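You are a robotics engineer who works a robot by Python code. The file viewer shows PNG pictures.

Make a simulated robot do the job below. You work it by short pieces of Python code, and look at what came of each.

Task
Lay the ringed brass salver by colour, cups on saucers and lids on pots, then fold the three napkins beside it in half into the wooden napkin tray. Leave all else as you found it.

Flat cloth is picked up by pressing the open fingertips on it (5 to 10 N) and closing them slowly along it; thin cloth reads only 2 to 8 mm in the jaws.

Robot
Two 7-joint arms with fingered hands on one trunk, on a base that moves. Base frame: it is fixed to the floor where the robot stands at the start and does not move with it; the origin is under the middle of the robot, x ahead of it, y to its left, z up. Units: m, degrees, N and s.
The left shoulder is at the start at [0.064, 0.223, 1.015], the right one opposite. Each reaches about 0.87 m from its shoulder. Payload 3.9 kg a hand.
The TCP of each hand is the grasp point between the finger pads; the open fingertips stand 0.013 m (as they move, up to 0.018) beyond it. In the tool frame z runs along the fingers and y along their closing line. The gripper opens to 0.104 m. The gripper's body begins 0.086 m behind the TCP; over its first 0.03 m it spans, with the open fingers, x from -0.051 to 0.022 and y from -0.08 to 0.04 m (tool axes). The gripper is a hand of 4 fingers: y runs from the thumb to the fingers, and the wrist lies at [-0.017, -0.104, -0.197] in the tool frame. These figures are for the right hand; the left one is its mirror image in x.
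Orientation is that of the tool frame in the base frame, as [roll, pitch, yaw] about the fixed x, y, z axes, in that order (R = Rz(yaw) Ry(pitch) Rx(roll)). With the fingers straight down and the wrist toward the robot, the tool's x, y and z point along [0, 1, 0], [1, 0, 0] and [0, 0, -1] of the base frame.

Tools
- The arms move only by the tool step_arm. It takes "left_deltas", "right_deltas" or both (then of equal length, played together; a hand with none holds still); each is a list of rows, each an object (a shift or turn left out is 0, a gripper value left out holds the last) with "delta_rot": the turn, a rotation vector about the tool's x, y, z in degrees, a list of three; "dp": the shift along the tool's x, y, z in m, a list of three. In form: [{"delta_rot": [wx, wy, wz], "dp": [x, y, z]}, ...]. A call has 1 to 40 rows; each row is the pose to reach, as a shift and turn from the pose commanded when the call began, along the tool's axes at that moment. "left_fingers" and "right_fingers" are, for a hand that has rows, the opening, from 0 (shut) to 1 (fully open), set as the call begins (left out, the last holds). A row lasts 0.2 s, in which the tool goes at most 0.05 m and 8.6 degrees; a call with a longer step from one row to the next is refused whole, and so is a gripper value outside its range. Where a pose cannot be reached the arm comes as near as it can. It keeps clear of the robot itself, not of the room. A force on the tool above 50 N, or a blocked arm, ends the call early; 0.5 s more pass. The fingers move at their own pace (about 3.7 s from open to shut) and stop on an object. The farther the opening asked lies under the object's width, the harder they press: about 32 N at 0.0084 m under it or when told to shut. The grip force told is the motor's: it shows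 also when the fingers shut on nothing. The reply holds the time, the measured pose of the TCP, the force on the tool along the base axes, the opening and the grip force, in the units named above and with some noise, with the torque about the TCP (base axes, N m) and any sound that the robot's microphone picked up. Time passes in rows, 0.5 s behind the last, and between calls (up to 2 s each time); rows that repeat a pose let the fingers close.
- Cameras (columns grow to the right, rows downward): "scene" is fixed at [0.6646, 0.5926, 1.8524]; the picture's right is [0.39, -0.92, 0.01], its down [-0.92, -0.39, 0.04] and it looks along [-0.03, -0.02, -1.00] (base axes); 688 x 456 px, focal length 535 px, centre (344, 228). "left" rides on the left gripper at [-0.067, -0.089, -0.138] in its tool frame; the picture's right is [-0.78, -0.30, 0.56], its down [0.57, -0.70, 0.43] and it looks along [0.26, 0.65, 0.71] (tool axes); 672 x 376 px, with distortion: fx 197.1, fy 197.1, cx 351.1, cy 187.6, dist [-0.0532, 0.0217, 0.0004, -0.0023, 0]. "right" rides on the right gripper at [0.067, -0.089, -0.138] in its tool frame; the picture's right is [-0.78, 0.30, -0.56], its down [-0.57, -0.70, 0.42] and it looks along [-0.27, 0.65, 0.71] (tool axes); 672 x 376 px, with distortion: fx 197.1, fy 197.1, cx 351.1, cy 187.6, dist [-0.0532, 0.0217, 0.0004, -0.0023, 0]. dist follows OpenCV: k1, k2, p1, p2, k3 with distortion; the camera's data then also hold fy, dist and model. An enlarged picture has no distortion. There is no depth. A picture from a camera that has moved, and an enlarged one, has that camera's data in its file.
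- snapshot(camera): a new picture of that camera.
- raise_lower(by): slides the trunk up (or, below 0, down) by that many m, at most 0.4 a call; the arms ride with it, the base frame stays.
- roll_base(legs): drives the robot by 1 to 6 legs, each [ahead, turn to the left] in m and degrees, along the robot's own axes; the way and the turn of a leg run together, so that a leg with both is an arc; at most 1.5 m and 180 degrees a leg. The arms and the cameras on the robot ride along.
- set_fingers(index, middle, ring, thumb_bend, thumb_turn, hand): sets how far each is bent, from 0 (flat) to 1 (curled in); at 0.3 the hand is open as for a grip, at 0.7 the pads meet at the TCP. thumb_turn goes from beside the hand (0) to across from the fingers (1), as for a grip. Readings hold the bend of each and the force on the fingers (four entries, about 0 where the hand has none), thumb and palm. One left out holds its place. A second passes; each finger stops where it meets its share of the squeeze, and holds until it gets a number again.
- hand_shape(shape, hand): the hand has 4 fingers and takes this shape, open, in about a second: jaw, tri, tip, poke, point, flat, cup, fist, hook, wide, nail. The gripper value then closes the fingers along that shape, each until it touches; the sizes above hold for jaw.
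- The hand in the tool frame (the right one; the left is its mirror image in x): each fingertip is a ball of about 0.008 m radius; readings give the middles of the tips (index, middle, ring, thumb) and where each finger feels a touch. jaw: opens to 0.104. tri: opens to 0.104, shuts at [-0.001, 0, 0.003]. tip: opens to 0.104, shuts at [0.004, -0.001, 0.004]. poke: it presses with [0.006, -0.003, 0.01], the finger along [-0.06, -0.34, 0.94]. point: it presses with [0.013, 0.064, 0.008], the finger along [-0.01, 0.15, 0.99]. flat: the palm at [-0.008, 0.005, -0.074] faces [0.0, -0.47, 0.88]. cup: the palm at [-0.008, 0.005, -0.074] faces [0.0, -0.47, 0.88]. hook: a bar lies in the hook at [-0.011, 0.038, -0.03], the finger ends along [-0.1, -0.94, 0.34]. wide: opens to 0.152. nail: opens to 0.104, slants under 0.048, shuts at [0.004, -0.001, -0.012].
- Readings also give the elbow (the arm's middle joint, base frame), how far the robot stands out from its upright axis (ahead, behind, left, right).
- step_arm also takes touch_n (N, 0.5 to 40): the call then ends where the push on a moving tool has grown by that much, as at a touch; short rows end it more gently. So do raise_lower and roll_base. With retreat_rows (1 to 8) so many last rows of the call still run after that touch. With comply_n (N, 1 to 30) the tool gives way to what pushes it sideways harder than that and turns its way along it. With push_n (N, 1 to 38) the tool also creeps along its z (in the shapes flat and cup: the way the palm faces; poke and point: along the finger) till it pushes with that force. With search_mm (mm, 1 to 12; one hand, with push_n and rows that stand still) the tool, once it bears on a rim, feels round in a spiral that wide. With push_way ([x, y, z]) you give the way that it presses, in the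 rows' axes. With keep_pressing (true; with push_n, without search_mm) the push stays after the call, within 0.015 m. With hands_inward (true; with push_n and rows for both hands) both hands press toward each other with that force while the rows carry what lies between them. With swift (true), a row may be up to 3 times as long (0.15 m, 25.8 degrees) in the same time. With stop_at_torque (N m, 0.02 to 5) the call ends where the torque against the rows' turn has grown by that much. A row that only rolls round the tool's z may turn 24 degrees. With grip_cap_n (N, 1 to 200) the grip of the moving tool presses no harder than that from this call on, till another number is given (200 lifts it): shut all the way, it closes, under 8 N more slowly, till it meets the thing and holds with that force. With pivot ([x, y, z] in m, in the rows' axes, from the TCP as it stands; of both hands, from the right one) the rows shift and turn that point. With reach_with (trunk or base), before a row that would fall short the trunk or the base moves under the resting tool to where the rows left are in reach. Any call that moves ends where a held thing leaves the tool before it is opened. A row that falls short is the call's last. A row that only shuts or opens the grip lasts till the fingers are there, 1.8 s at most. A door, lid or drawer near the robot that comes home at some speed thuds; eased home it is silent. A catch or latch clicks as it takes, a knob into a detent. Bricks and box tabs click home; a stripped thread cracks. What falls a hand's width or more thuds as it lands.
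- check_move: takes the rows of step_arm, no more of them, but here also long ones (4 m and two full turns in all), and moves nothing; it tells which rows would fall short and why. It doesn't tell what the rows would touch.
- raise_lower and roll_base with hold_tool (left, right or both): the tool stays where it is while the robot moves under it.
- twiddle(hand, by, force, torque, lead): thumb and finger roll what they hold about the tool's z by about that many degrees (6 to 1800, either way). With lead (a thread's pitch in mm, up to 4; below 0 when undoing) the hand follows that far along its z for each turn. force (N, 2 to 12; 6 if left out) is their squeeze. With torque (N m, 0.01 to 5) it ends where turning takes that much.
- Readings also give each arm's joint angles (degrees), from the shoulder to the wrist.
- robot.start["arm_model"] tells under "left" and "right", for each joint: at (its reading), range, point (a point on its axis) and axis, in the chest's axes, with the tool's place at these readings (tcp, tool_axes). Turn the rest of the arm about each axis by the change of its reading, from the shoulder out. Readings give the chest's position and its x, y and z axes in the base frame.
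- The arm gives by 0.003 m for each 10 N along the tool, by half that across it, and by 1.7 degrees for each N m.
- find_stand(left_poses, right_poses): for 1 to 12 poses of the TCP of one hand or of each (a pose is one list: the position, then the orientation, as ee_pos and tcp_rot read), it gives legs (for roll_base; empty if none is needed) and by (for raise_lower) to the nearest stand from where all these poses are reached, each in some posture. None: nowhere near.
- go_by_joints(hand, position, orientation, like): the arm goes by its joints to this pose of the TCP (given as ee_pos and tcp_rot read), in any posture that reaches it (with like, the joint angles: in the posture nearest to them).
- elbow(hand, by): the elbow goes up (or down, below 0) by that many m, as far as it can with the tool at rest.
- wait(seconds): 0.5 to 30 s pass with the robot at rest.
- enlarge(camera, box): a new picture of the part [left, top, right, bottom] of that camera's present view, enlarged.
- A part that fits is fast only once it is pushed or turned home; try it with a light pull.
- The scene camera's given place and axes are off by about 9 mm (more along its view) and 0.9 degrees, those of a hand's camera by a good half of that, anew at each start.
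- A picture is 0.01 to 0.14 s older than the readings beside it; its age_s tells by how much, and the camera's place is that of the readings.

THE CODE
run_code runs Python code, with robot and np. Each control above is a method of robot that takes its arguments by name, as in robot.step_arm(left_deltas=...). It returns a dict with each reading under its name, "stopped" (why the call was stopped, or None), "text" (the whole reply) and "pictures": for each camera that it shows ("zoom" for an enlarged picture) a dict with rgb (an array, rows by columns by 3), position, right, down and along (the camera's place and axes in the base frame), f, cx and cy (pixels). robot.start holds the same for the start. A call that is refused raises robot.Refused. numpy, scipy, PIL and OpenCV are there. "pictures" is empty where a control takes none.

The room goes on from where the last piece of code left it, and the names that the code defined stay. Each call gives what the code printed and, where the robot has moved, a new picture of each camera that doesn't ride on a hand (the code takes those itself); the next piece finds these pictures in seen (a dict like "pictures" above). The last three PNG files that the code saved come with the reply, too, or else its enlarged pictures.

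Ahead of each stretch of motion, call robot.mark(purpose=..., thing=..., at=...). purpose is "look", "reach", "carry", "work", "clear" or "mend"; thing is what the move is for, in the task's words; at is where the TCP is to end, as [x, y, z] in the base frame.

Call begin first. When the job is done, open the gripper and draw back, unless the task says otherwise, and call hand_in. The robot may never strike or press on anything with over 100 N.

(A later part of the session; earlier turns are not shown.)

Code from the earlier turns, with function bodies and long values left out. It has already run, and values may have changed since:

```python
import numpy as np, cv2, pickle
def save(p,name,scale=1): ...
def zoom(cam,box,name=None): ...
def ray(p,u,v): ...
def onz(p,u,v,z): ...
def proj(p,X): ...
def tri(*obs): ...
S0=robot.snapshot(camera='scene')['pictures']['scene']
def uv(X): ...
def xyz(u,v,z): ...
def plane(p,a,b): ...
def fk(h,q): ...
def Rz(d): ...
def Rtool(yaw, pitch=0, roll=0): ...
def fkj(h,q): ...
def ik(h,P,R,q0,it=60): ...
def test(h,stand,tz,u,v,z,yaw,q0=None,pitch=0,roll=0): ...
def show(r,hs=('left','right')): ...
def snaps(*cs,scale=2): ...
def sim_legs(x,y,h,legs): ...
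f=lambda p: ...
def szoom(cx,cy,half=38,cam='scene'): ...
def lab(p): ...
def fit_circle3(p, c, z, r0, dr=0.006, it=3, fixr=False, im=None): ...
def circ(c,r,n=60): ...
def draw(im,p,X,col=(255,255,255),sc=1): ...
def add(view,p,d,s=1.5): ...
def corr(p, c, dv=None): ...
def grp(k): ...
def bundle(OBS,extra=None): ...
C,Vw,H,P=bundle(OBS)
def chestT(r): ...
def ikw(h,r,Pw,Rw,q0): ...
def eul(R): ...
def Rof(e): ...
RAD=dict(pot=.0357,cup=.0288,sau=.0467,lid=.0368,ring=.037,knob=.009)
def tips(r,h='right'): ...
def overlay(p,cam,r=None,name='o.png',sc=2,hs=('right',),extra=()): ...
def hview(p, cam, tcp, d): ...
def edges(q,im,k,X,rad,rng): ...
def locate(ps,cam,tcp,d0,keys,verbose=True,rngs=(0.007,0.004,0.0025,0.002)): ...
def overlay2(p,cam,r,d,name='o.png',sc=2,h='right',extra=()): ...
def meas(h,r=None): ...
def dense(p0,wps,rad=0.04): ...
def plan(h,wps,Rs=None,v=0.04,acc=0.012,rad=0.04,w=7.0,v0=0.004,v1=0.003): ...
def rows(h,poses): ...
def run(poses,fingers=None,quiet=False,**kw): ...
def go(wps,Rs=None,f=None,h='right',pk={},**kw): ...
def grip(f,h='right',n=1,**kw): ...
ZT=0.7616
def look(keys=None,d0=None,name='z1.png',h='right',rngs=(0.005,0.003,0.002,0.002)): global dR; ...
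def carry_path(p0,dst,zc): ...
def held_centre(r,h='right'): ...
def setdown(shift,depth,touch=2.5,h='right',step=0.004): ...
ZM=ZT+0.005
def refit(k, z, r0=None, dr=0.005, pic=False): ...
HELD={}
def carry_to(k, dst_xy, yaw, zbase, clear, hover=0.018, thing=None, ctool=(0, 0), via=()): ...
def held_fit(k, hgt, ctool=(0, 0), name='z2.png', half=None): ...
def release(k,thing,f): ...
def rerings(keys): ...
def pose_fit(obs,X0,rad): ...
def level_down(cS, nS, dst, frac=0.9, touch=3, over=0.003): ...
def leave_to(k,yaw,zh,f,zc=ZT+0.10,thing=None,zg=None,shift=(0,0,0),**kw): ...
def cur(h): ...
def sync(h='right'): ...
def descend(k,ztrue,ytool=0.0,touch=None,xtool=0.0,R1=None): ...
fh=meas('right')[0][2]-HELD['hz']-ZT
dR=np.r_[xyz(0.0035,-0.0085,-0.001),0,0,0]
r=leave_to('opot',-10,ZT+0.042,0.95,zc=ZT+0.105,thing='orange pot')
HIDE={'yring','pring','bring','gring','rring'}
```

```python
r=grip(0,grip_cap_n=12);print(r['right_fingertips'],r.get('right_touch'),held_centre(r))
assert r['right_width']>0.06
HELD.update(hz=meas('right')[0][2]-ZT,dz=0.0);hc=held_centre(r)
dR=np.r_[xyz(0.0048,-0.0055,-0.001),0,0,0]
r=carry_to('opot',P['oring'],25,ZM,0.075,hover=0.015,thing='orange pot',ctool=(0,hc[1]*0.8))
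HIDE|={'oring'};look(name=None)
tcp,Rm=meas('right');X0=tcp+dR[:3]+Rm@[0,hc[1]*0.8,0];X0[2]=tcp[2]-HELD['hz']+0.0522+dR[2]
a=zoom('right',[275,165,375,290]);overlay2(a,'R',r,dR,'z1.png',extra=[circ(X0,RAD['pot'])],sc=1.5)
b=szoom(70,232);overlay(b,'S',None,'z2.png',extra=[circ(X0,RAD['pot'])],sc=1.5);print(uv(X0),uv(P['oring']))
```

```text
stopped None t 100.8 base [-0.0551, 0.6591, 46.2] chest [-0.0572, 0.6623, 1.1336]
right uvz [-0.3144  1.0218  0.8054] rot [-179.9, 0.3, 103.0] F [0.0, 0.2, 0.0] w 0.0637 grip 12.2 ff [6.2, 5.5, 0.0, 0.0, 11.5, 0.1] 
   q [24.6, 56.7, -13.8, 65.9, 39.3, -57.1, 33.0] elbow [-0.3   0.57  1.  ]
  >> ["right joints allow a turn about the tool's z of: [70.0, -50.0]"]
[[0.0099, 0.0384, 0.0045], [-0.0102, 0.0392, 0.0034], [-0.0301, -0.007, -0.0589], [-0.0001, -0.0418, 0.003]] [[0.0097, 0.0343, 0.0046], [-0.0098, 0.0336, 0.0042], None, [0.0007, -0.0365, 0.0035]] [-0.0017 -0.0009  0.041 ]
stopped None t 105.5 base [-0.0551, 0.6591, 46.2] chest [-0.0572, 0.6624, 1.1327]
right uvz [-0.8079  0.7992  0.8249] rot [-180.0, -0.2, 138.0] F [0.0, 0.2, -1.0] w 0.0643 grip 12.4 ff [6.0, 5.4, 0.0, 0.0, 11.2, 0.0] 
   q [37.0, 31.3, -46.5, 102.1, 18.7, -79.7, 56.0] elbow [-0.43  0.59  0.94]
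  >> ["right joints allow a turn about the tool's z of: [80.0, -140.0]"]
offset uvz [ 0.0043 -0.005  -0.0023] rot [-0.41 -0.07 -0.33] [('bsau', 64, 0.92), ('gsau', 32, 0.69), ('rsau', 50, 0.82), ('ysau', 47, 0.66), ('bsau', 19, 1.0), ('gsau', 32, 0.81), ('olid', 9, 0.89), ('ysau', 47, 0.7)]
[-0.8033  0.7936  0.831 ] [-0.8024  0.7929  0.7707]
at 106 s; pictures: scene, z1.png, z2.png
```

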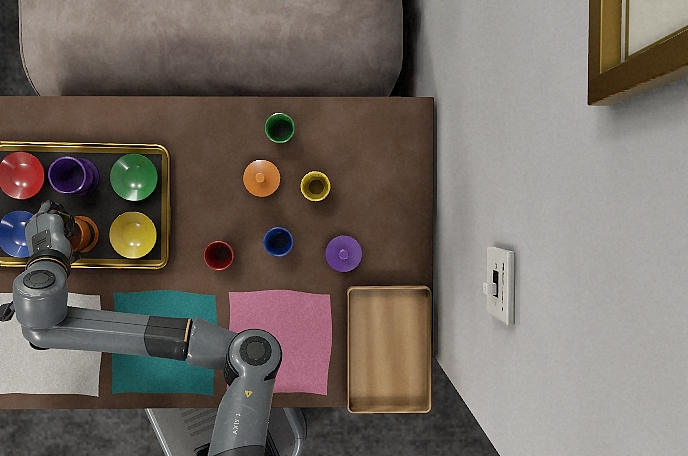

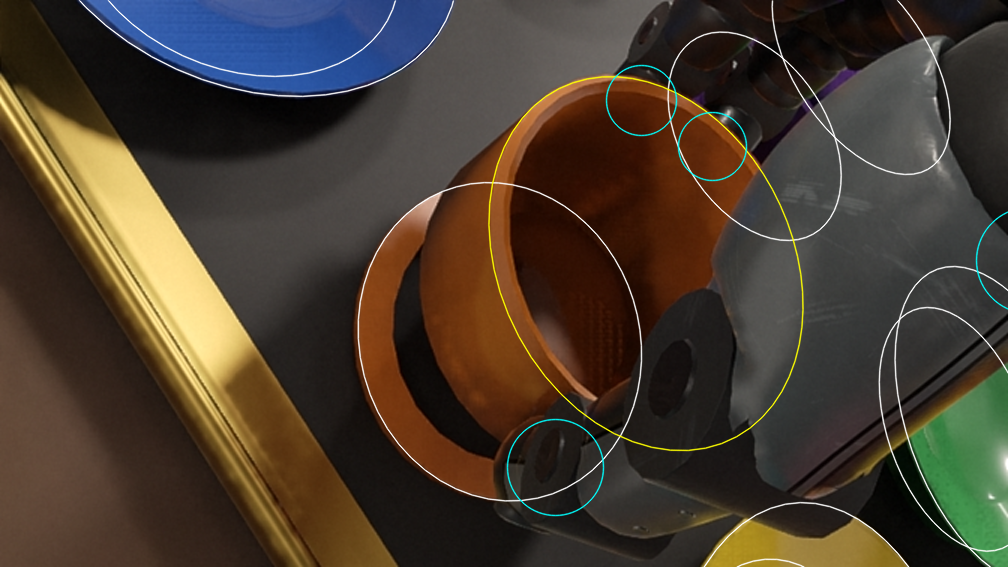

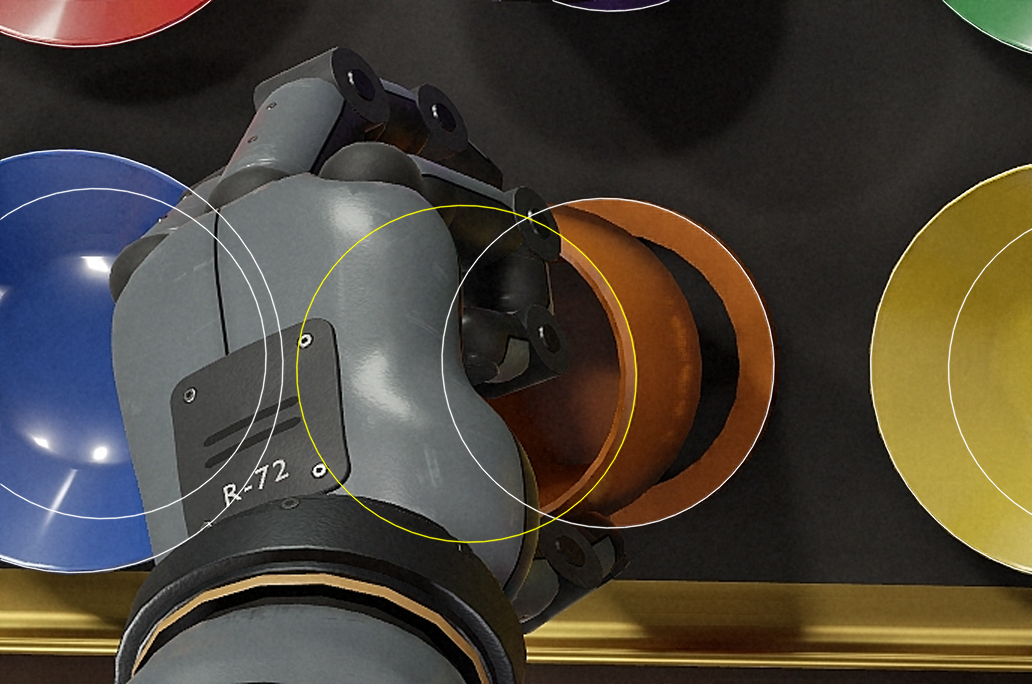

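```python
r=setdown(P['oring']-X0,0.020,touch=2.5);fh=meas('right')[0][2]-HELD['hz']-ZT;print('foot',fh)
assert fh<0.011
r=release('opot','orange pot',0.88);print(r['right_fingertips'],r['right_force'],r['right_finger forces'])
P['opot']=np.r_[P['oring'][:2],ZM+0.0522]
dR=np.r_[xyz(0.004,-0.0062,-0.001),0,0,0]
r=leave_to('rcup',15,ZT+0.043,0.82,zc=ZT+0.10,thing='red cup')
P['opot'],ql=refit('opot',P['opot'][2]);print('   off ring',uv(P['opot']-P['oring'])[:2])
HIDE={'yring','pring','bring','gring','rring','oring'};look(name=None);print(r['right_fingertips'],uv(P['rcup']-meas('right')[0]-dR[:3]))
r=grip(0,grip_cap_n=8);print(r['right_fingertips'],r.get('right_touch'),held_centre(r))
a=zoom('right',[275,165,375,290]);overlay2(a,'R',r,dR,'z3.png',sc=1.5)
assert r['right_width']>0.04
HELD.update(hz=meas('right')[0][2]-ZT,dz=0.0);hc=held_centre(r)
dR=np.r_[xyz(0.0047,-0.0052,-0.001),0,0,0]
ZW=ZM+0.007
r=carry_to('rcup',P['rsau'],35,ZW,0.085,hover=0.018,thing='red cup',ctool=(0,hc[1]))
HIDE|={'rsau'};look(name=None)
tcp,Rm=meas('right');X0=tcp+dR[:3]+Rm@[0,hc[1],0];X0[2]=tcp[2]-HELD['hz']+0.048+dR[2]
a=zoom('right',[275,165,375,290]);overlay2(a,'R',r,dR,'z1.png',extra=[circ(X0,RAD['cup'])],sc=1.5)
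b=szoom(30,175);overlay(b,'S',None,'z2.png',extra=[circ(X0,RAD['cup'])],sc=1.5);print(uv(X0),uv(P['rsau']),r['right_fingertips'])
```

```text
stopped stopped in row 5 (right hand): the force on the tool changed by as much as was asked; the commanded pose now lies on the row's line, as far along as the tool got t 107.2 base [-0.0551, 0.6591, 46.2] chest [-0.0574, 0.6623, 1.1326]
right uvz [-0.8075  0.799   0.8108] rot [-180.0, -0.2, 138.0] F [0.1, 0.1, -0.8] w 0.0643 grip 12.1 ff [6.1, 5.6, 0.0, 0.0, 11.2, 0.0] 
   q [36.0, 31.0, -47.2, 100.8, 17.6, -78.0, 56.1] elbow [-0.43  0.58  0.94]
  >> ["right joints allow a turn about the tool's z of: [70.0, -140.0]", "stopped in row 5 (right hand): the force on the tool changed by as much as was asked; the commanded pose now lies on the row's line, as far along as the tool got"]
foot 0.00539999999999996
  >> ["right joints allow a turn about the tool's z of: [70.0, -140.0]"]
[[0.0119, 0.0533, 0.0037], [-0.0113, 0.0548, 0.0046], [-0.0302, -0.0071, -0.0554], [0.0002, -0.0548, 0.0026]] [0.0, 0.0, -0.1] [0.0, 0.0, 0.1, 0.0, 0.1, 0.0]
stopped None t 111.5 base [-0.0551, 0.6591, 46.2] chest [-0.0573, 0.6621, 1.1326]
right uvz [-0.5194  0.7575  0.8052] rot [179.9, 0.0, 128.3] F [-0.2, 0.0, 0.1] w 0.0835 grip 0.1 ff [0.1, 0.0, 0.0, 0.0, 0.1, 0.0] 
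   q [-14.0, 56.7, -11.6, 132.7, 22.1, -68.0, 48.7] elbow [-0.22  0.42  0.97]
  >> ["right joints allow a turn about the tool's z of: [60.0, -230.0]"]
opot scene [-0.8022  0.7933  0.8188] 0.0359 0.98
   off ring [0.0001 0.0004]
offset uvz [ 0.0046 -0.0066  0.0008] rot [ 0.03  0.11 -0.3 ] [('bcup', 32, 0.72), ('plid', 10, 0.6), ('rcup', 16, 0.62), ('ysau', 10, 0.3), ('bcup', 32, 0.72), ('plid', 19, 0.95), ('rcup', 16, 0.88)]
[[0.011, 0.0499, 0.0034], [-0.0108, 0.05, 0.0045], [-0.0295, -0.0075, -0.0532], [-0.0001, -0.0512, 0.0031]] [-0.0005  0.0008  0.0038]
stopped None t 114.0 base [-0.0551, 0.6591, 46.2] chest [-0.0573, 0.6622, 1.1326]
right uvz [-0.5194  0.7577  0.8056] rot [179.8, 0.0, 128.2] F [-0.3, -0.1, 0.2] w 0.0486 grip 8.2 ff [4.0, 3.5, 0.1, 0.0, 7.3, 0.1] 
   q [-13.9, 56.7, -11.6, 132.8, 22.1, -68.0, 48.7] elbow [-0.22  0.42  0.97]
  >> ["right joints allow a turn about the tool's z of: [60.0, -230.0]"]
[[0.0098, 0.0307, 0.0038], [-0.0115, 0.033, 0.0043], [-0.0293, -0.007, -0.06], [0.0004, -0.0343, 0.0027]] [[0.0069, 0.0264, 0.0029], [-0.0097, 0.028, 0.0034], None, [-0.0002, -0.0274, 0.0021]] [-0.0043 -0.0004  0.0342]
stopped None t 118.0 base [-0.0551, 0.6591, 46.2] chest [-0.0572, 0.6625, 1.1324]
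right uvz [-0.9148  0.9167  0.835 ] rot [179.9, 0.0, 147.8] F [-0.1, 0.0, -0.3] w 0.0486 grip 8.6 ff [3.9, 3.5, 0.0, 0.1, 7.4, 0.0] 
   q [63.3, 14.1, -48.8, 51.9, 35.0, -58.6, 34.9] elbow [-0.57  0.62  1.02]
  >> ["right joints allow a turn about the tool's z of: [40.0, -40.0]"]
offset uvz [ 0.0049 -0.0056 -0.0018] rot [-0.   -1.09 -0.44] [('bsau', 53, 0.96), ('ppot', 22, 0.95), ('bsau', 30, 1.0), ('ppot', 23, 1.0)]
[-0.9097  0.9108  0.8372] [-0.9094  0.9106  0.7856] [[0.0098, 0.0307, 0.0038], [-0.0115, 0.033, 0.0043], [-0.0296, -0.0046, -0.0638], [0.0004, -0.0343, 0.0027]]
at 118 s; pictures: scene, z3.png, z1.png, z2.png
```

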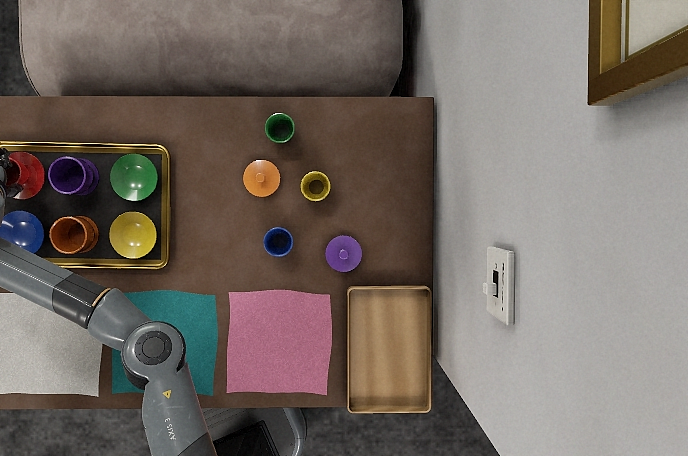

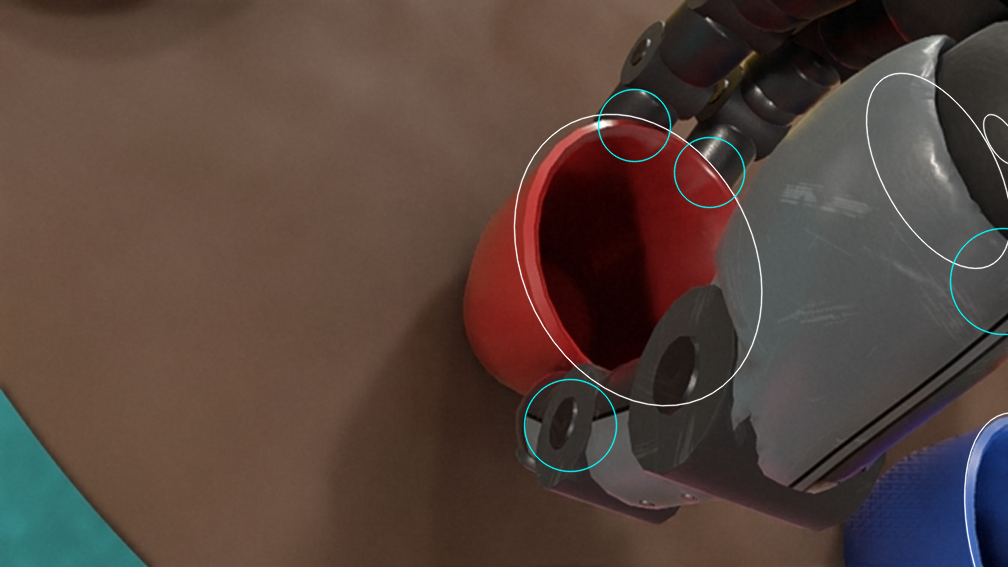

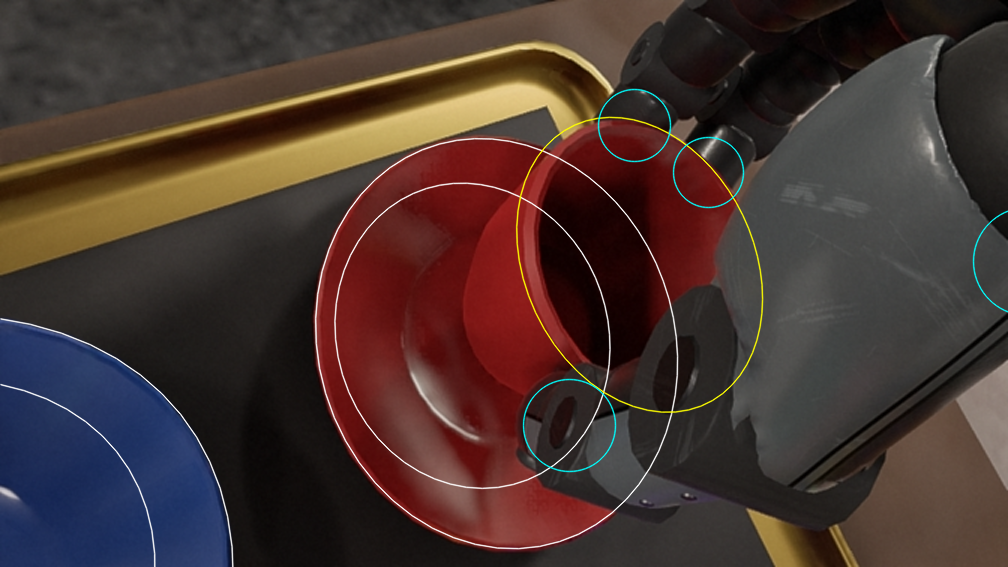

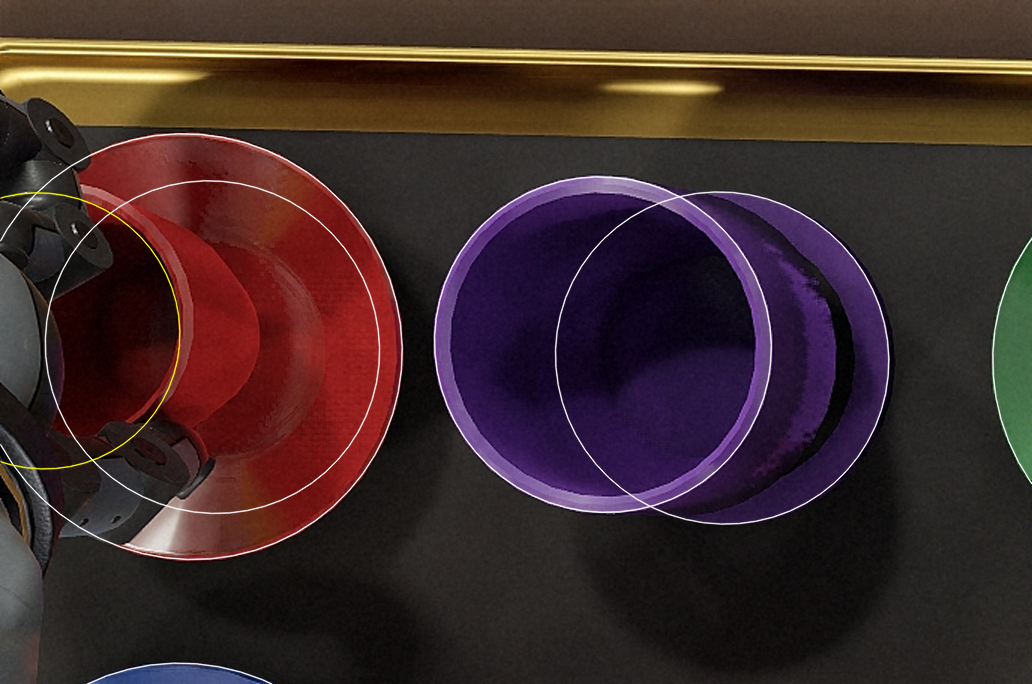

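```python
NAME=dict(r='red',g='green',b='blue',y='yellow',o='orange',p='purple')
def put_cup(k,shift):
    r=setdown(shift,0.026,touch=2.0);fh=meas('right')[0][2]-HELD['hz']-ZT;print('foot',fh)
    assert fh<0.018
    r=release(k,NAME[k[0]]+' cup',0.74);print(r['right_fingertips'],r['right_force'],r['right_finger forces'])
    P[k]=np.r_[P[k[0]+'sau'][:2],ZT+fh+0.048]
def fetch_cup(k,yaw0,off0,yaw1,off1,prev=None):
    global dR,HIDE,X0
    dR=np.r_[xyz(*off0,-0.001),0,0,0]
    r=leave_to(k,yaw0,ZT+0.042,0.80,zc=ZT+0.11,thing=NAME[k[0]]+' cup')
    if prev:
        P[prev],ql=refit(prev,P[prev][2],dr=0.004,pic='z3.png');print('   off saucer',uv(P[prev]-P[prev[0]+'sau'])[:2])
    assert not r['stopped']
    r=grip(0,grip_cap_n=8);hc=held_centre(r);print(r['right_fingertips'],hc)
    assert r['right_width']>0.04
    HELD.update(hz=meas('right')[0][2]-ZT,dz=0.0);ct=[hc[0]*0.7,hc[1]]
    dR=np.r_[xyz(*off1,-0.001),0,0,0];s=k[0]+'sau'
    r=carry_to(k,P[s],yaw1,ZW,0.085,hover=0.016,thing=NAME[k[0]]+' cup',ctool=ct)
    tcp,Rm=meas('right');X0=tcp+dR[:3]+Rm@[*ct,0];X0[2]=tcp[2]-HELD['hz']+0.048+dR[2]
    a=zoom('right',[275,165,375,290]);overlay2(a,'R',r,dR,'z1.png',extra=[circ(X0,RAD['cup'])],sc=1.5)
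    b=szoom(*proj(corr(S0,C['S']),X0)[0]);overlay(b,'S',None,'z2.png',extra=[circ(X0,RAD['cup'])],sc=1.5);print(uv(X0),uv(P[s]),r['right_fingertips'])
put_cup('rcup',P['rsau']-X0+xyz(-0.0027,-0.0018,0))
fetch_cup('gcup',0,(0.0045,-0.0085),25,(0.005,-0.006),prev='rcup')
```

```text
stopped stopped in row 6 (right hand): the force on the tool changed by as much as was asked; the commanded pose now lies on the row's line, as far along as the tool got t 119.7 base [-0.0551, 0.6591, 46.2] chest [-0.0575, 0.6623, 1.1323]
right uvz [-0.9165  0.9145  0.8195] rot [179.9, 0.1, 147.8] F [-0.1, 0.0, -0.5] w 0.0483 grip 7.9 ff [4.1, 3.7, 0.0, 0.0, 7.6, 0.0] 
   q [62.6, 13.0, -49.4, 50.1, 34.3, -56.8, 35.1] elbow [-0.57  0.61  1.02]
  >> ["right joints allow a turn about the tool's z of: [40.0, -30.0]", "stopped in row 6 (right hand): the force on the tool changed by as much as was asked; the commanded pose now lies on the row's line, as far along as the tool got"]
foot 0.013900000000000023
  >> ["right joints allow a turn about the tool's z of: [40.0, -30.0]"]
[[0.0104, 0.0456, 0.0037], [-0.0112, 0.0462, 0.0042], [-0.0298, -0.0071, -0.0542], [0.0002, -0.0461, 0.0034]] [-0.1, 0.0, -0.1] [0.1, 0.0, 0.0, 0.0, 0.1, 0.0]
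stopped None t 125.2 base [-0.0551, 0.6591, 46.2] chest [-0.0574, 0.6622, 1.1315]
right uvz [-0.3992  1.0085  0.8039] rot [-179.8, 0.0, 113.3] F [0.0, -0.1, -0.1] w 0.0822 grip 0.0 ff [0.1, 0.1, 0.0, 0.0, 0.1, 0.0] 
   q [24.3, 56.5, -18.6, 75.6, 40.7, -57.8, 33.2] elbow [-0.3   0.56  1.  ]
  >> ["right joints allow a turn about the tool's z of: [90.0, -60.0]"]
rcup scene [-0.9086  0.9109  0.8235] 0.0289 0.71
   off saucer [0.0008 0.0002]
stopped None t 127.3 base [-0.0551, 0.6591, 46.2] chest [-0.0573, 0.6622, 1.1315]
right uvz [-0.3991  1.0086  0.8037] rot [-179.9, 0.0, 113.2] F [0.2, -0.1, -0.1] w 0.0467 grip 8.0 ff [3.9, 4.2, 0.0, 0.0, 7.9, 0.0] 
   q [24.3, 56.5, -18.6, 75.6, 40.6, -57.8, 33.3] elbow [-0.3   0.56  1.  ]
  >> ["right joints allow a turn about the tool's z of: [90.0, -60.0]"]
[[0.0101, 0.0305, 0.0042], [-0.012, 0.0306, 0.0039], [-0.0305, -0.0066, -0.0587], [0.0004, -0.0324, 0.0033]] [-0.0011  0.      0.0325]
stopped None t 130.6 base [-0.0551, 0.6591, 46.2] chest [-0.0573, 0.6624, 1.132]
right uvz [-0.6927  0.9123  0.8307] rot [179.9, 0.0, 137.8] F [0.0, 0.2, -0.5] w 0.0467 grip 8.3 ff [3.8, 4.2, 0.0, 0.1, 8.0, 0.0] 
   q [35.2, 43.0, -35.4, 94.1, 32.2, -68.5, 39.9] elbow [-0.37  0.59  0.97]
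  >> ["right joints allow a turn about the tool's z of: [120.0, -100.0]"]
[-0.687   0.9066  0.8356] [-0.6868  0.9064  0.7856] [[0.0101, 0.0305, 0.0042], [-0.012, 0.0306, 0.0039], [-0.0302, -0.0046, -0.0641], [0.0004, -0.0324, 0.0033]]
at 131 s; pictures: scene, z3.png, z1.png, z2.png
```

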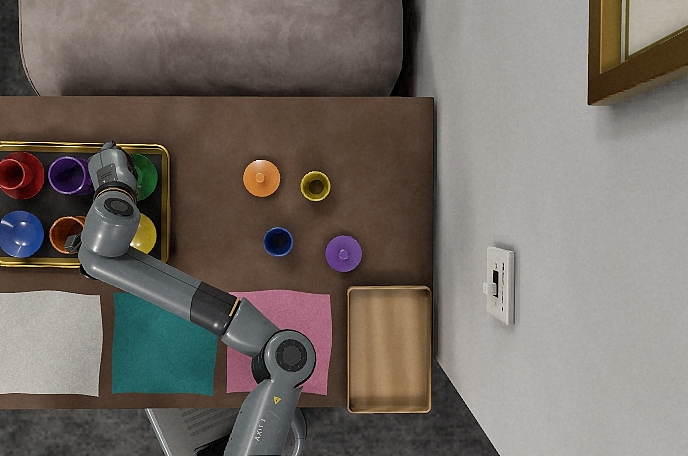

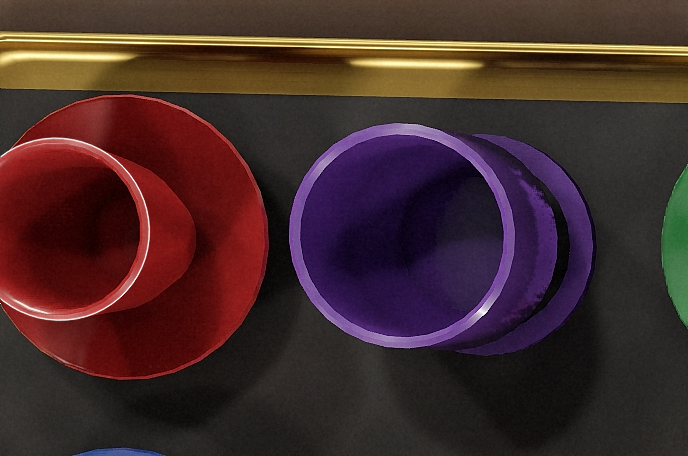

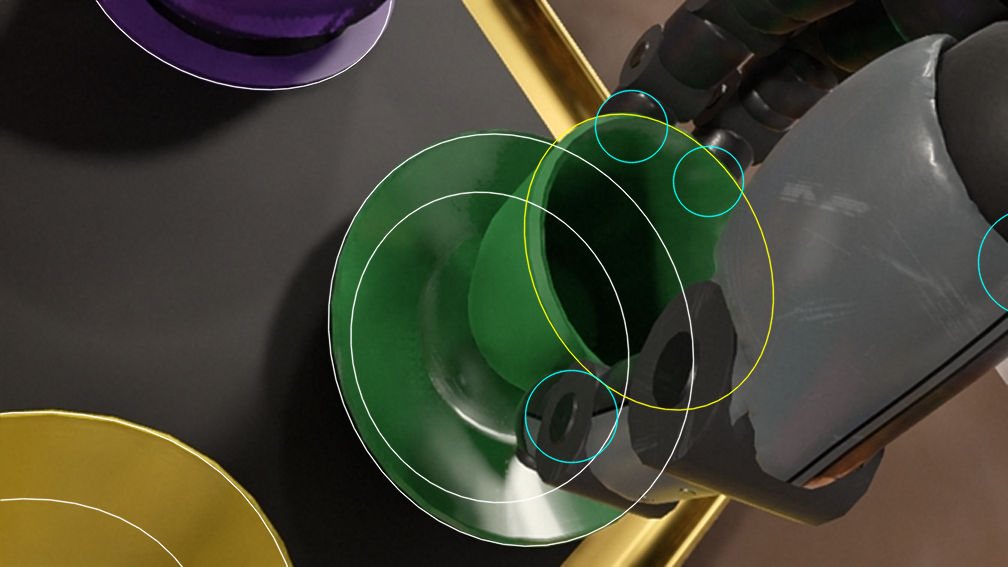

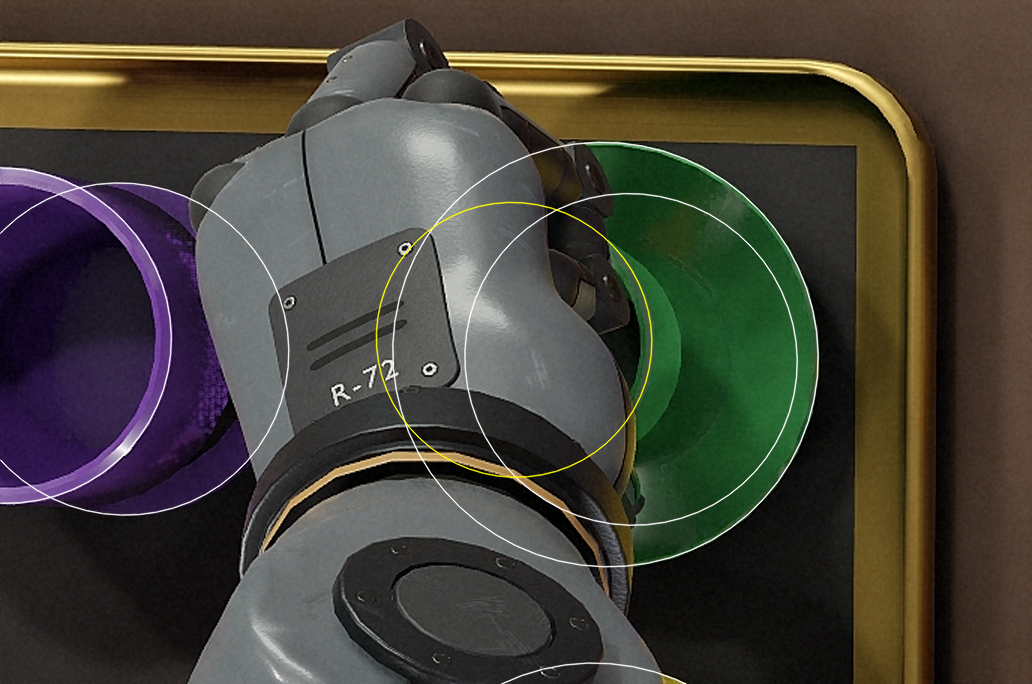

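```python
put_cup('gcup',P['gsau']-X0+xyz(0,0.0005,0))
fetch_cup('bcup',5,(0.0035,-0.007),30,(0.005,-0.0046),prev='gcup')
```

```text
stopped stopped in row 6 (right hand): the force on the tool changed by as much as was asked; the commanded pose now lies on the row's line, as far along as the tool got t 132.4 base [-0.0551, 0.6591, 46.2] chest [-0.0577, 0.6622, 1.132]
right uvz [-0.6931  0.9128  0.8153] rot [179.9, -0.1, 137.8] F [0.0, 0.1, 0.4] w 0.0464 grip 8.1 ff [3.9, 4.5, 0.0, 0.0, 8.0, 0.0] 
   q [34.5, 42.2, -36.1, 92.6, 31.1, -66.6, 39.8] elbow [-0.38  0.59  0.97]
  >> ["right joints allow a turn about the tool's z of: [110.0, -100.0]", "stopped in row 6 (right hand): the force on the tool changed by as much as was asked; the commanded pose now lies on the row's line, as far along as the tool got"]
foot 0.011600000000000055
  >> ["right joints allow a turn about the tool's z of: [110.0, -100.0]"]
[[0.0116, 0.0451, 0.004], [-0.0107, 0.0454, 0.0043], [-0.0304, -0.0073, -0.0548], [-0.0005, -0.0479, 0.0028]] [0.0, 0.2, -0.1] [0.0, 0.0, 0.0, 0.0, 0.1, 0.0]
stopped None t 136.7 base [-0.0551, 0.6591, 46.2] chest [-0.0573, 0.6622, 1.1316]
right uvz [-0.4029  0.7858  0.8055] rot [-179.9, 0.1, 118.0] F [0.2, 0.4, 0.0] w 0.0842 grip 0.0 ff [0.1, 0.0, 0.1, 0.0, 0.0, 0.0] 
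   q [-25.6, 56.8, 5.7, 127.2, 29.8, -63.0, 44.0] elbow [-0.2   0.38  0.99]
  >> ["right joints allow a turn about the tool's z of: [70.0, -220.0]"]
gcup scene [-0.6869  0.9066  0.8212] 0.0289 0.93
   off saucer [-0.0001  0.0002]
stopped None t 139.0 base [-0.0551, 0.6591, 46.2] chest [-0.0574, 0.6622, 1.1315]
right uvz [-0.4027  0.7858  0.8051] rot [-179.9, 0.1, 118.0] F [0.1, 0.3, -0.1] w 0.0477 grip 7.8 ff [4.0, 4.4, 0.0, 0.0, 8.1, 0.0] 
   q [-25.6, 56.8, 5.7, 127.1, 29.8, -63.0, 44.0] elbow [-0.2   0.38  0.99]
  >> ["right joints allow a turn about the tool's z of: [70.0, -220.0]"]
[[0.0095, 0.0292, 0.0044], [-0.0111, 0.0305, 0.0038], [-0.0296, -0.0071, -0.0596], [-0.0007, -0.0349, 0.0031]] [-0.0028 -0.0017  0.0333]
stopped None t 143.6 base [-0.0551, 0.6591, 46.2] chest [-0.0575, 0.6627, 1.133]
right uvz [-0.921   0.8003  0.8327] rot [-179.9, 0.1, 142.9] F [-0.2, 0.1, -0.3] w 0.047 grip 7.8 ff [4.1, 4.0, 0.0, 0.0, 7.5, 0.0] 
   q [53.1, 19.4, -55.2, 81.8, 23.8, -74.2, 57.3] elbow [-0.53  0.61  0.98]
  >> ["right joints allow a turn about the tool's z of: [70.0, -90.0]"]
[-0.9135  0.7952  0.8362] [-0.9133  0.7944  0.7856] [[0.0095, 0.0292, 0.0044], [-0.0111, 0.0305, 0.0038], [-0.0303, -0.0048, -0.0638], [0.0006, -0.0354, 0.0033]]
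at 144 s; pictures: scene, z3.png, z1.png, z2.png
```

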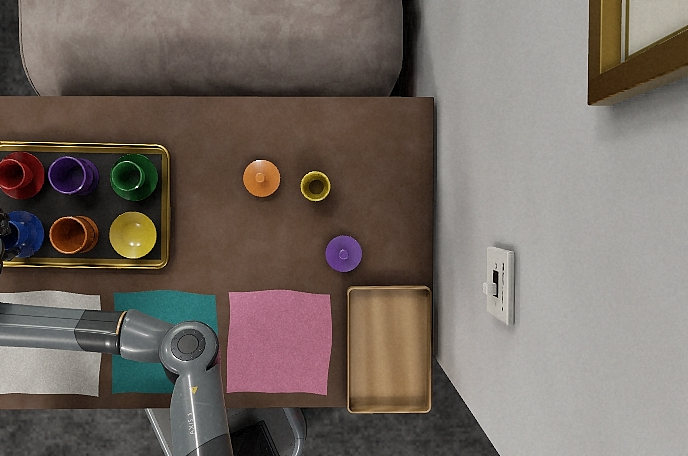

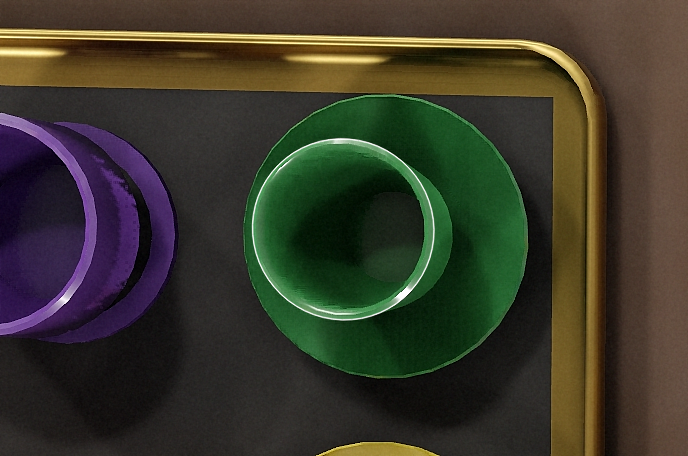

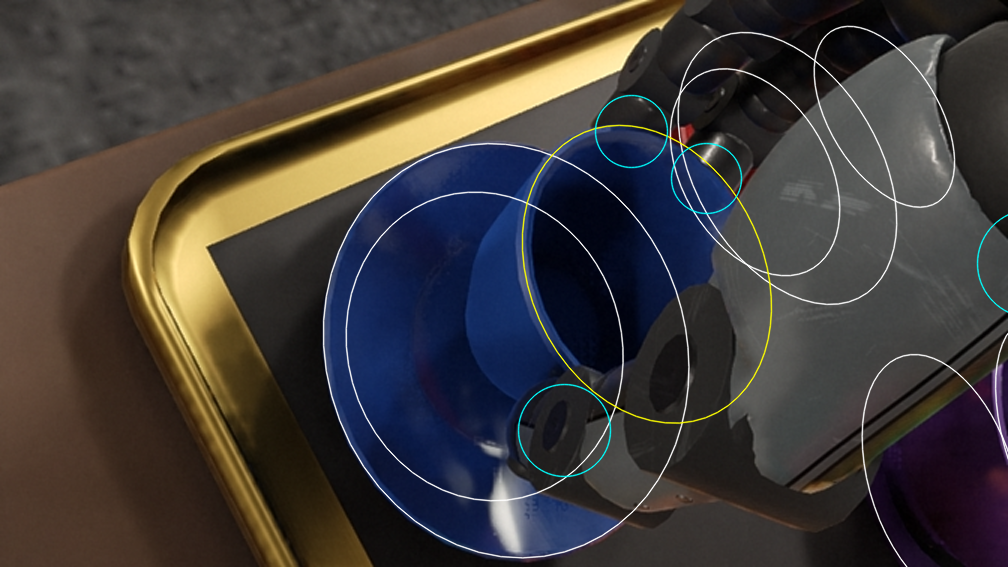

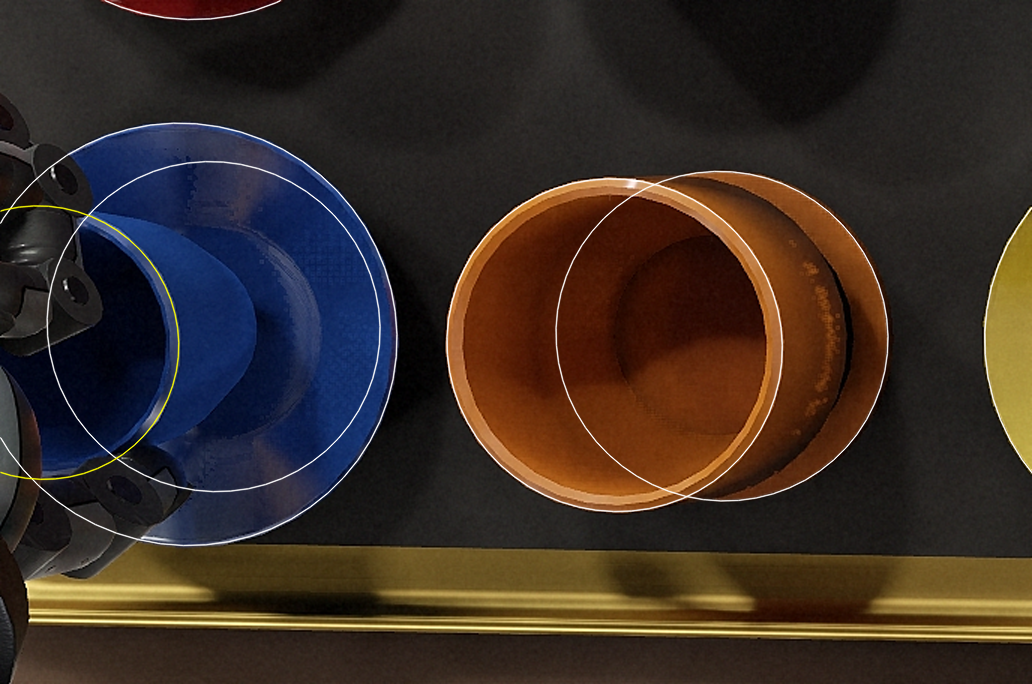

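```python
put_cup('bcup',P['bsau']-X0+xyz(0.0003,0.0003,0))
fetch_cup('ycup',0,(0.0035,-0.008),20,(0.004,-0.006),prev='bcup')
```

```text
stopped stopped in row 6 (right hand): the force on the tool changed by as much as was asked; the commanded pose now lies on the row's line, as far along as the tool got t 145.3 base [-0.0551, 0.6591, 46.2] chest [-0.0575, 0.6623, 1.1312]
right uvz [-0.9211  0.8     0.818 ] rot [-179.9, 0.0, 142.9] F [0.2, 0.0, 0.1] w 0.0467 grip 7.8 ff [4.0, 4.1, 0.0, 0.1, 7.6, 0.0] 
   q [53.0, 19.6, -56.9, 80.9, 23.7, -72.4, 58.5] elbow [-0.52  0.61  0.98]
  >> ["right joints allow a turn about the tool's z of: [70.0, -90.0]", "stopped in row 6 (right hand): the force on the tool changed by as much as was asked; the commanded pose now lies on the row's line, as far along as the tool got"]
foot 0.012899999999999912
  >> ["right joints allow a turn about the tool's z of: [70.0, -90.0]"]
[[0.0104, 0.0457, 0.0041], [-0.0112, 0.0454, 0.0043], [-0.0301, -0.0064, -0.0541], [0.0007, -0.047, 0.0036]] [0.1, -0.3, 0.1] [0.1, 0.0, 0.0, 0.1, 0.1, 0.1]
stopped None t 151.3 base [-0.0551, 0.6591, 46.2] chest [-0.0573, 0.6621, 1.1313]
right uvz [-0.329   0.8959  0.8045] rot [180.0, 0.0, 113.0] F [-0.2, -0.1, -0.1] w 0.0822 grip 0.0 ff [0.0, 0.0, 0.0, 0.0, 0.0, 0.1] 
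   q [-10.0, 68.8, -1.2, 102.3, 44.1, -53.7, 40.8] elbow [-0.2   0.46  1.02]
  >> ["right joints allow a turn about the tool's z of: [150.0, -120.0]"]
bcup scene [-0.9145  0.7958  0.8225] 0.028 0.46
   off saucer [-0.0012  0.0014]
stopped None t 153.4 base [-0.0551, 0.6591, 46.2] chest [-0.0573, 0.6622, 1.1313]
right uvz [-0.3289  0.8958  0.8046] rot [180.0, 0.0, 112.9] F [0.1, 0.0, -0.1] w 0.0474 grip 7.4 ff [3.6, 3.8, 0.0, 0.0, 7.2, 0.0] 
   q [-10.0, 68.8, -1.1, 102.3, 44.0, -53.7, 40.9] elbow [-0.2   0.46  1.02]
  >> ["right joints allow a turn about the tool's z of: [150.0, -120.0]"]
[[0.0089, 0.0295, 0.0037], [-0.0115, 0.0307, 0.0043], [-0.03, -0.0076, -0.0585], [0.0, -0.0341, 0.003]] [-0.0031 -0.0012  0.033 ]
stopped None t 157.1 base [-0.0551, 0.6591, 46.2] chest [-0.0574, 0.6623, 1.1312]
right uvz [-0.6978  0.7985  0.8327] rot [180.0, -0.3, 133.0] F [0.1, 0.0, -0.4] w 0.0461 grip 8.0 ff [4.0, 3.4, 0.0, 0.0, 7.4, 0.0] 
   q [28.0, 51.2, -42.8, 118.2, 24.6, -77.6, 61.6] elbow [-0.33  0.57  0.97]
  >> ["right joints allow a turn about the tool's z of: [50.0, -230.0]"]
[-0.6913  0.7921  0.8367] [-0.6908  0.7918  0.7856] [[0.0089, 0.0295, 0.0037], [-0.0115, 0.0307, 0.0043], [-0.0296, -0.0039, -0.064], [0.0005, -0.034, 0.0029]]
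at 157 s; pictures: scene, z3.png, z1.png, z2.png
```

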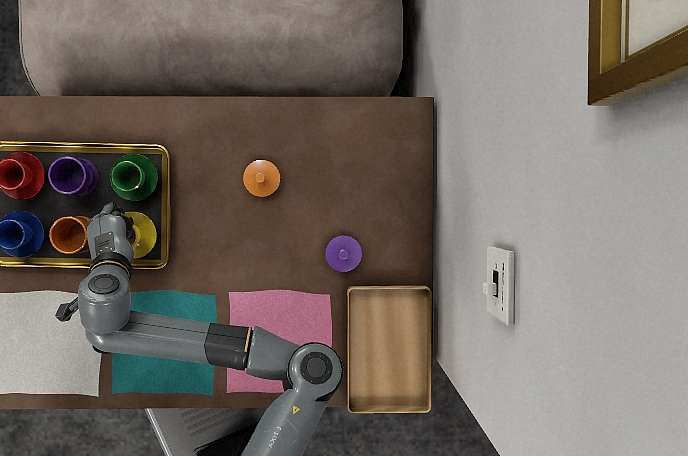

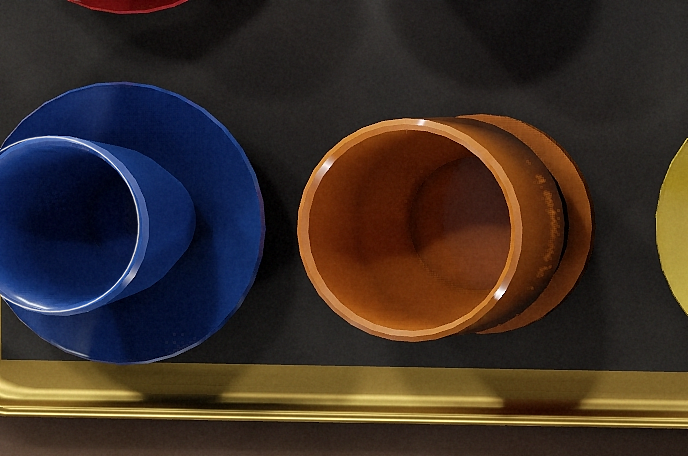

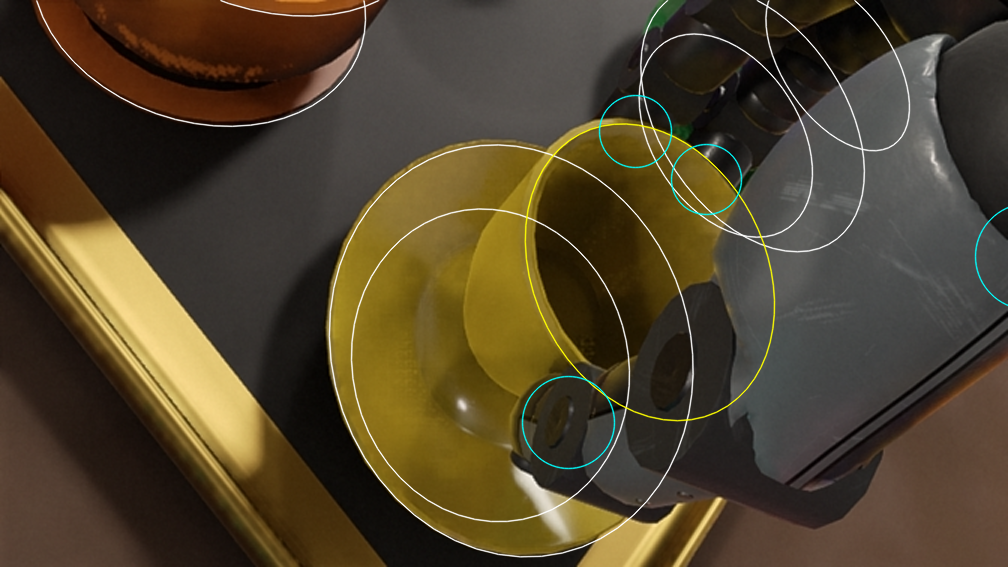

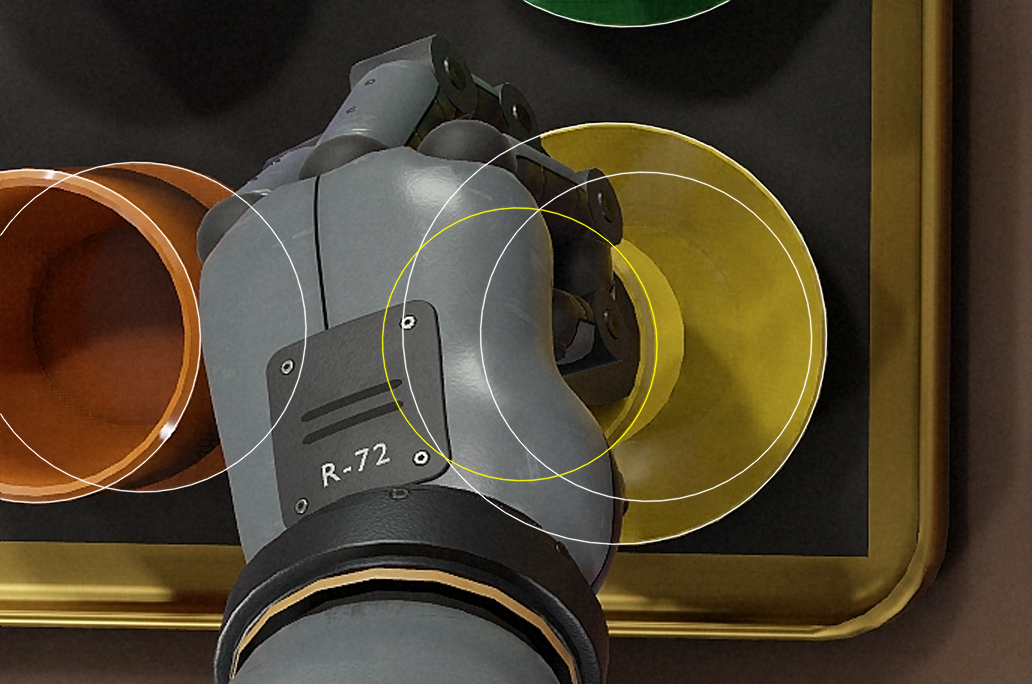

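```python
put_cup('ycup',P['ysau']-X0+xyz(0.0003,0.0,0))
dR=np.r_[xyz(0.002,-0.0075,-0.001),0,0,0]
def leave2(k,yaw,zh,f,zc,thing):
    # rise with the release opening, narrow the fingers only once clear
    p0,R0_=cur('right');g=P[k].copy();g[2]=zh;g=g-np.r_[dR[:2],-0.0015]
    robot.mark(purpose='reach',thing=thing,at=g.tolist())
    ps=plan('right',[np.r_[p0[:2],zc],np.r_[g[:2],zc],g],[R0_,Rtool(yaw),Rtool(yaw)],v=0.045)
    i=next(i for i,(p,_) in enumerate(ps) if p[2]>p0[2]+0.03)
    run({'right':ps[:i+1]},quiet=True)
    return run({'right':ps[i+1:]},{'right':f})
r=leave2('plid',-10,ZT+0.032,0.42,ZT+0.11,'purple lid')
P['ycup'],ql=refit('ycup',P['ycup'][2],dr=0.004);print('   off saucer',uv(P['ycup']-P['ysau'])[:2])
print(r['right_fingertips'])
a=zoom('right',[275,165,375,290]);overlay2(a,'R',r,dR,'z1.png',sc=1.5)
```

```text
stopped stopped in row 6 (right hand): the force on the tool changed by as much as was asked; the commanded pose now lies on the row's line, as far along as the tool got t 158.9 base [-0.0551, 0.6591, 46.2] chest [-0.0575, 0.6622, 1.1312]
right uvz [-0.6963  0.7982  0.8162] rot [179.9, -0.2, 133.0] F [0.2, 0.2, 0.3] w 0.0461 grip 7.4 ff [4.1, 3.9, 0.1, 0.1, 7.6, 0.0] 
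   q [26.7, 50.6, -43.8, 116.9, 22.7, -75.7, 61.8] elbow [-0.33  0.57  0.97]
  >> ["right joints allow a turn about the tool's z of: [60.0, -230.0]", "stopped in row 6 (right hand): the force on the tool changed by as much as was asked; the commanded pose now lies on the row's line, as far along as the tool got"]
foot 0.011600000000000055
  >> ["right joints allow a turn about the tool's z of: [60.0, -230.0]"]
[[0.011, 0.0463, 0.0036], [-0.0111, 0.0456, 0.0032], [-0.0301, -0.0063, -0.0558], [-0.0007, -0.0473, 0.0039]] [0.1, 0.2, 0.0] [0.0, 0.1, 0.0, 0.1, 0.1, 0.0]
  >> ["right joints allow a turn about the tool's z of: [50.0, -230.0]"]
stopped None t 164.3 base [-0.0551, 0.6591, 46.2] chest [-0.0574, 0.6621, 1.1313]
right uvz [-0.2722  0.7593  0.7947] rot [-179.9, 0.0, 103.3] F [0.0, 0.0, 0.1] w 0.0432 grip 0.1 ff [0.1, 0.1, 0.0, 0.0, 0.0, 0.1] 
   q [-42.4, 54.8, 20.3, 123.4, 32.3, -56.1, 46.5] elbow [-0.19  0.31  1.02]
  >> ["right joints allow a turn about the tool's z of: [80.0, -210.0]"]
ycup scene [-0.6897  0.7915  0.8212] 0.0289 0.83
   off saucer [ 0.001  -0.0002]
[[0.0084, 0.0293, 0.0045], [-0.0111, 0.0294, 0.0043], [-0.0298, -0.0073, -0.0541], [0.0003, -0.0313, 0.0035]]
at 164 s; pictures: scene, z1.png
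```

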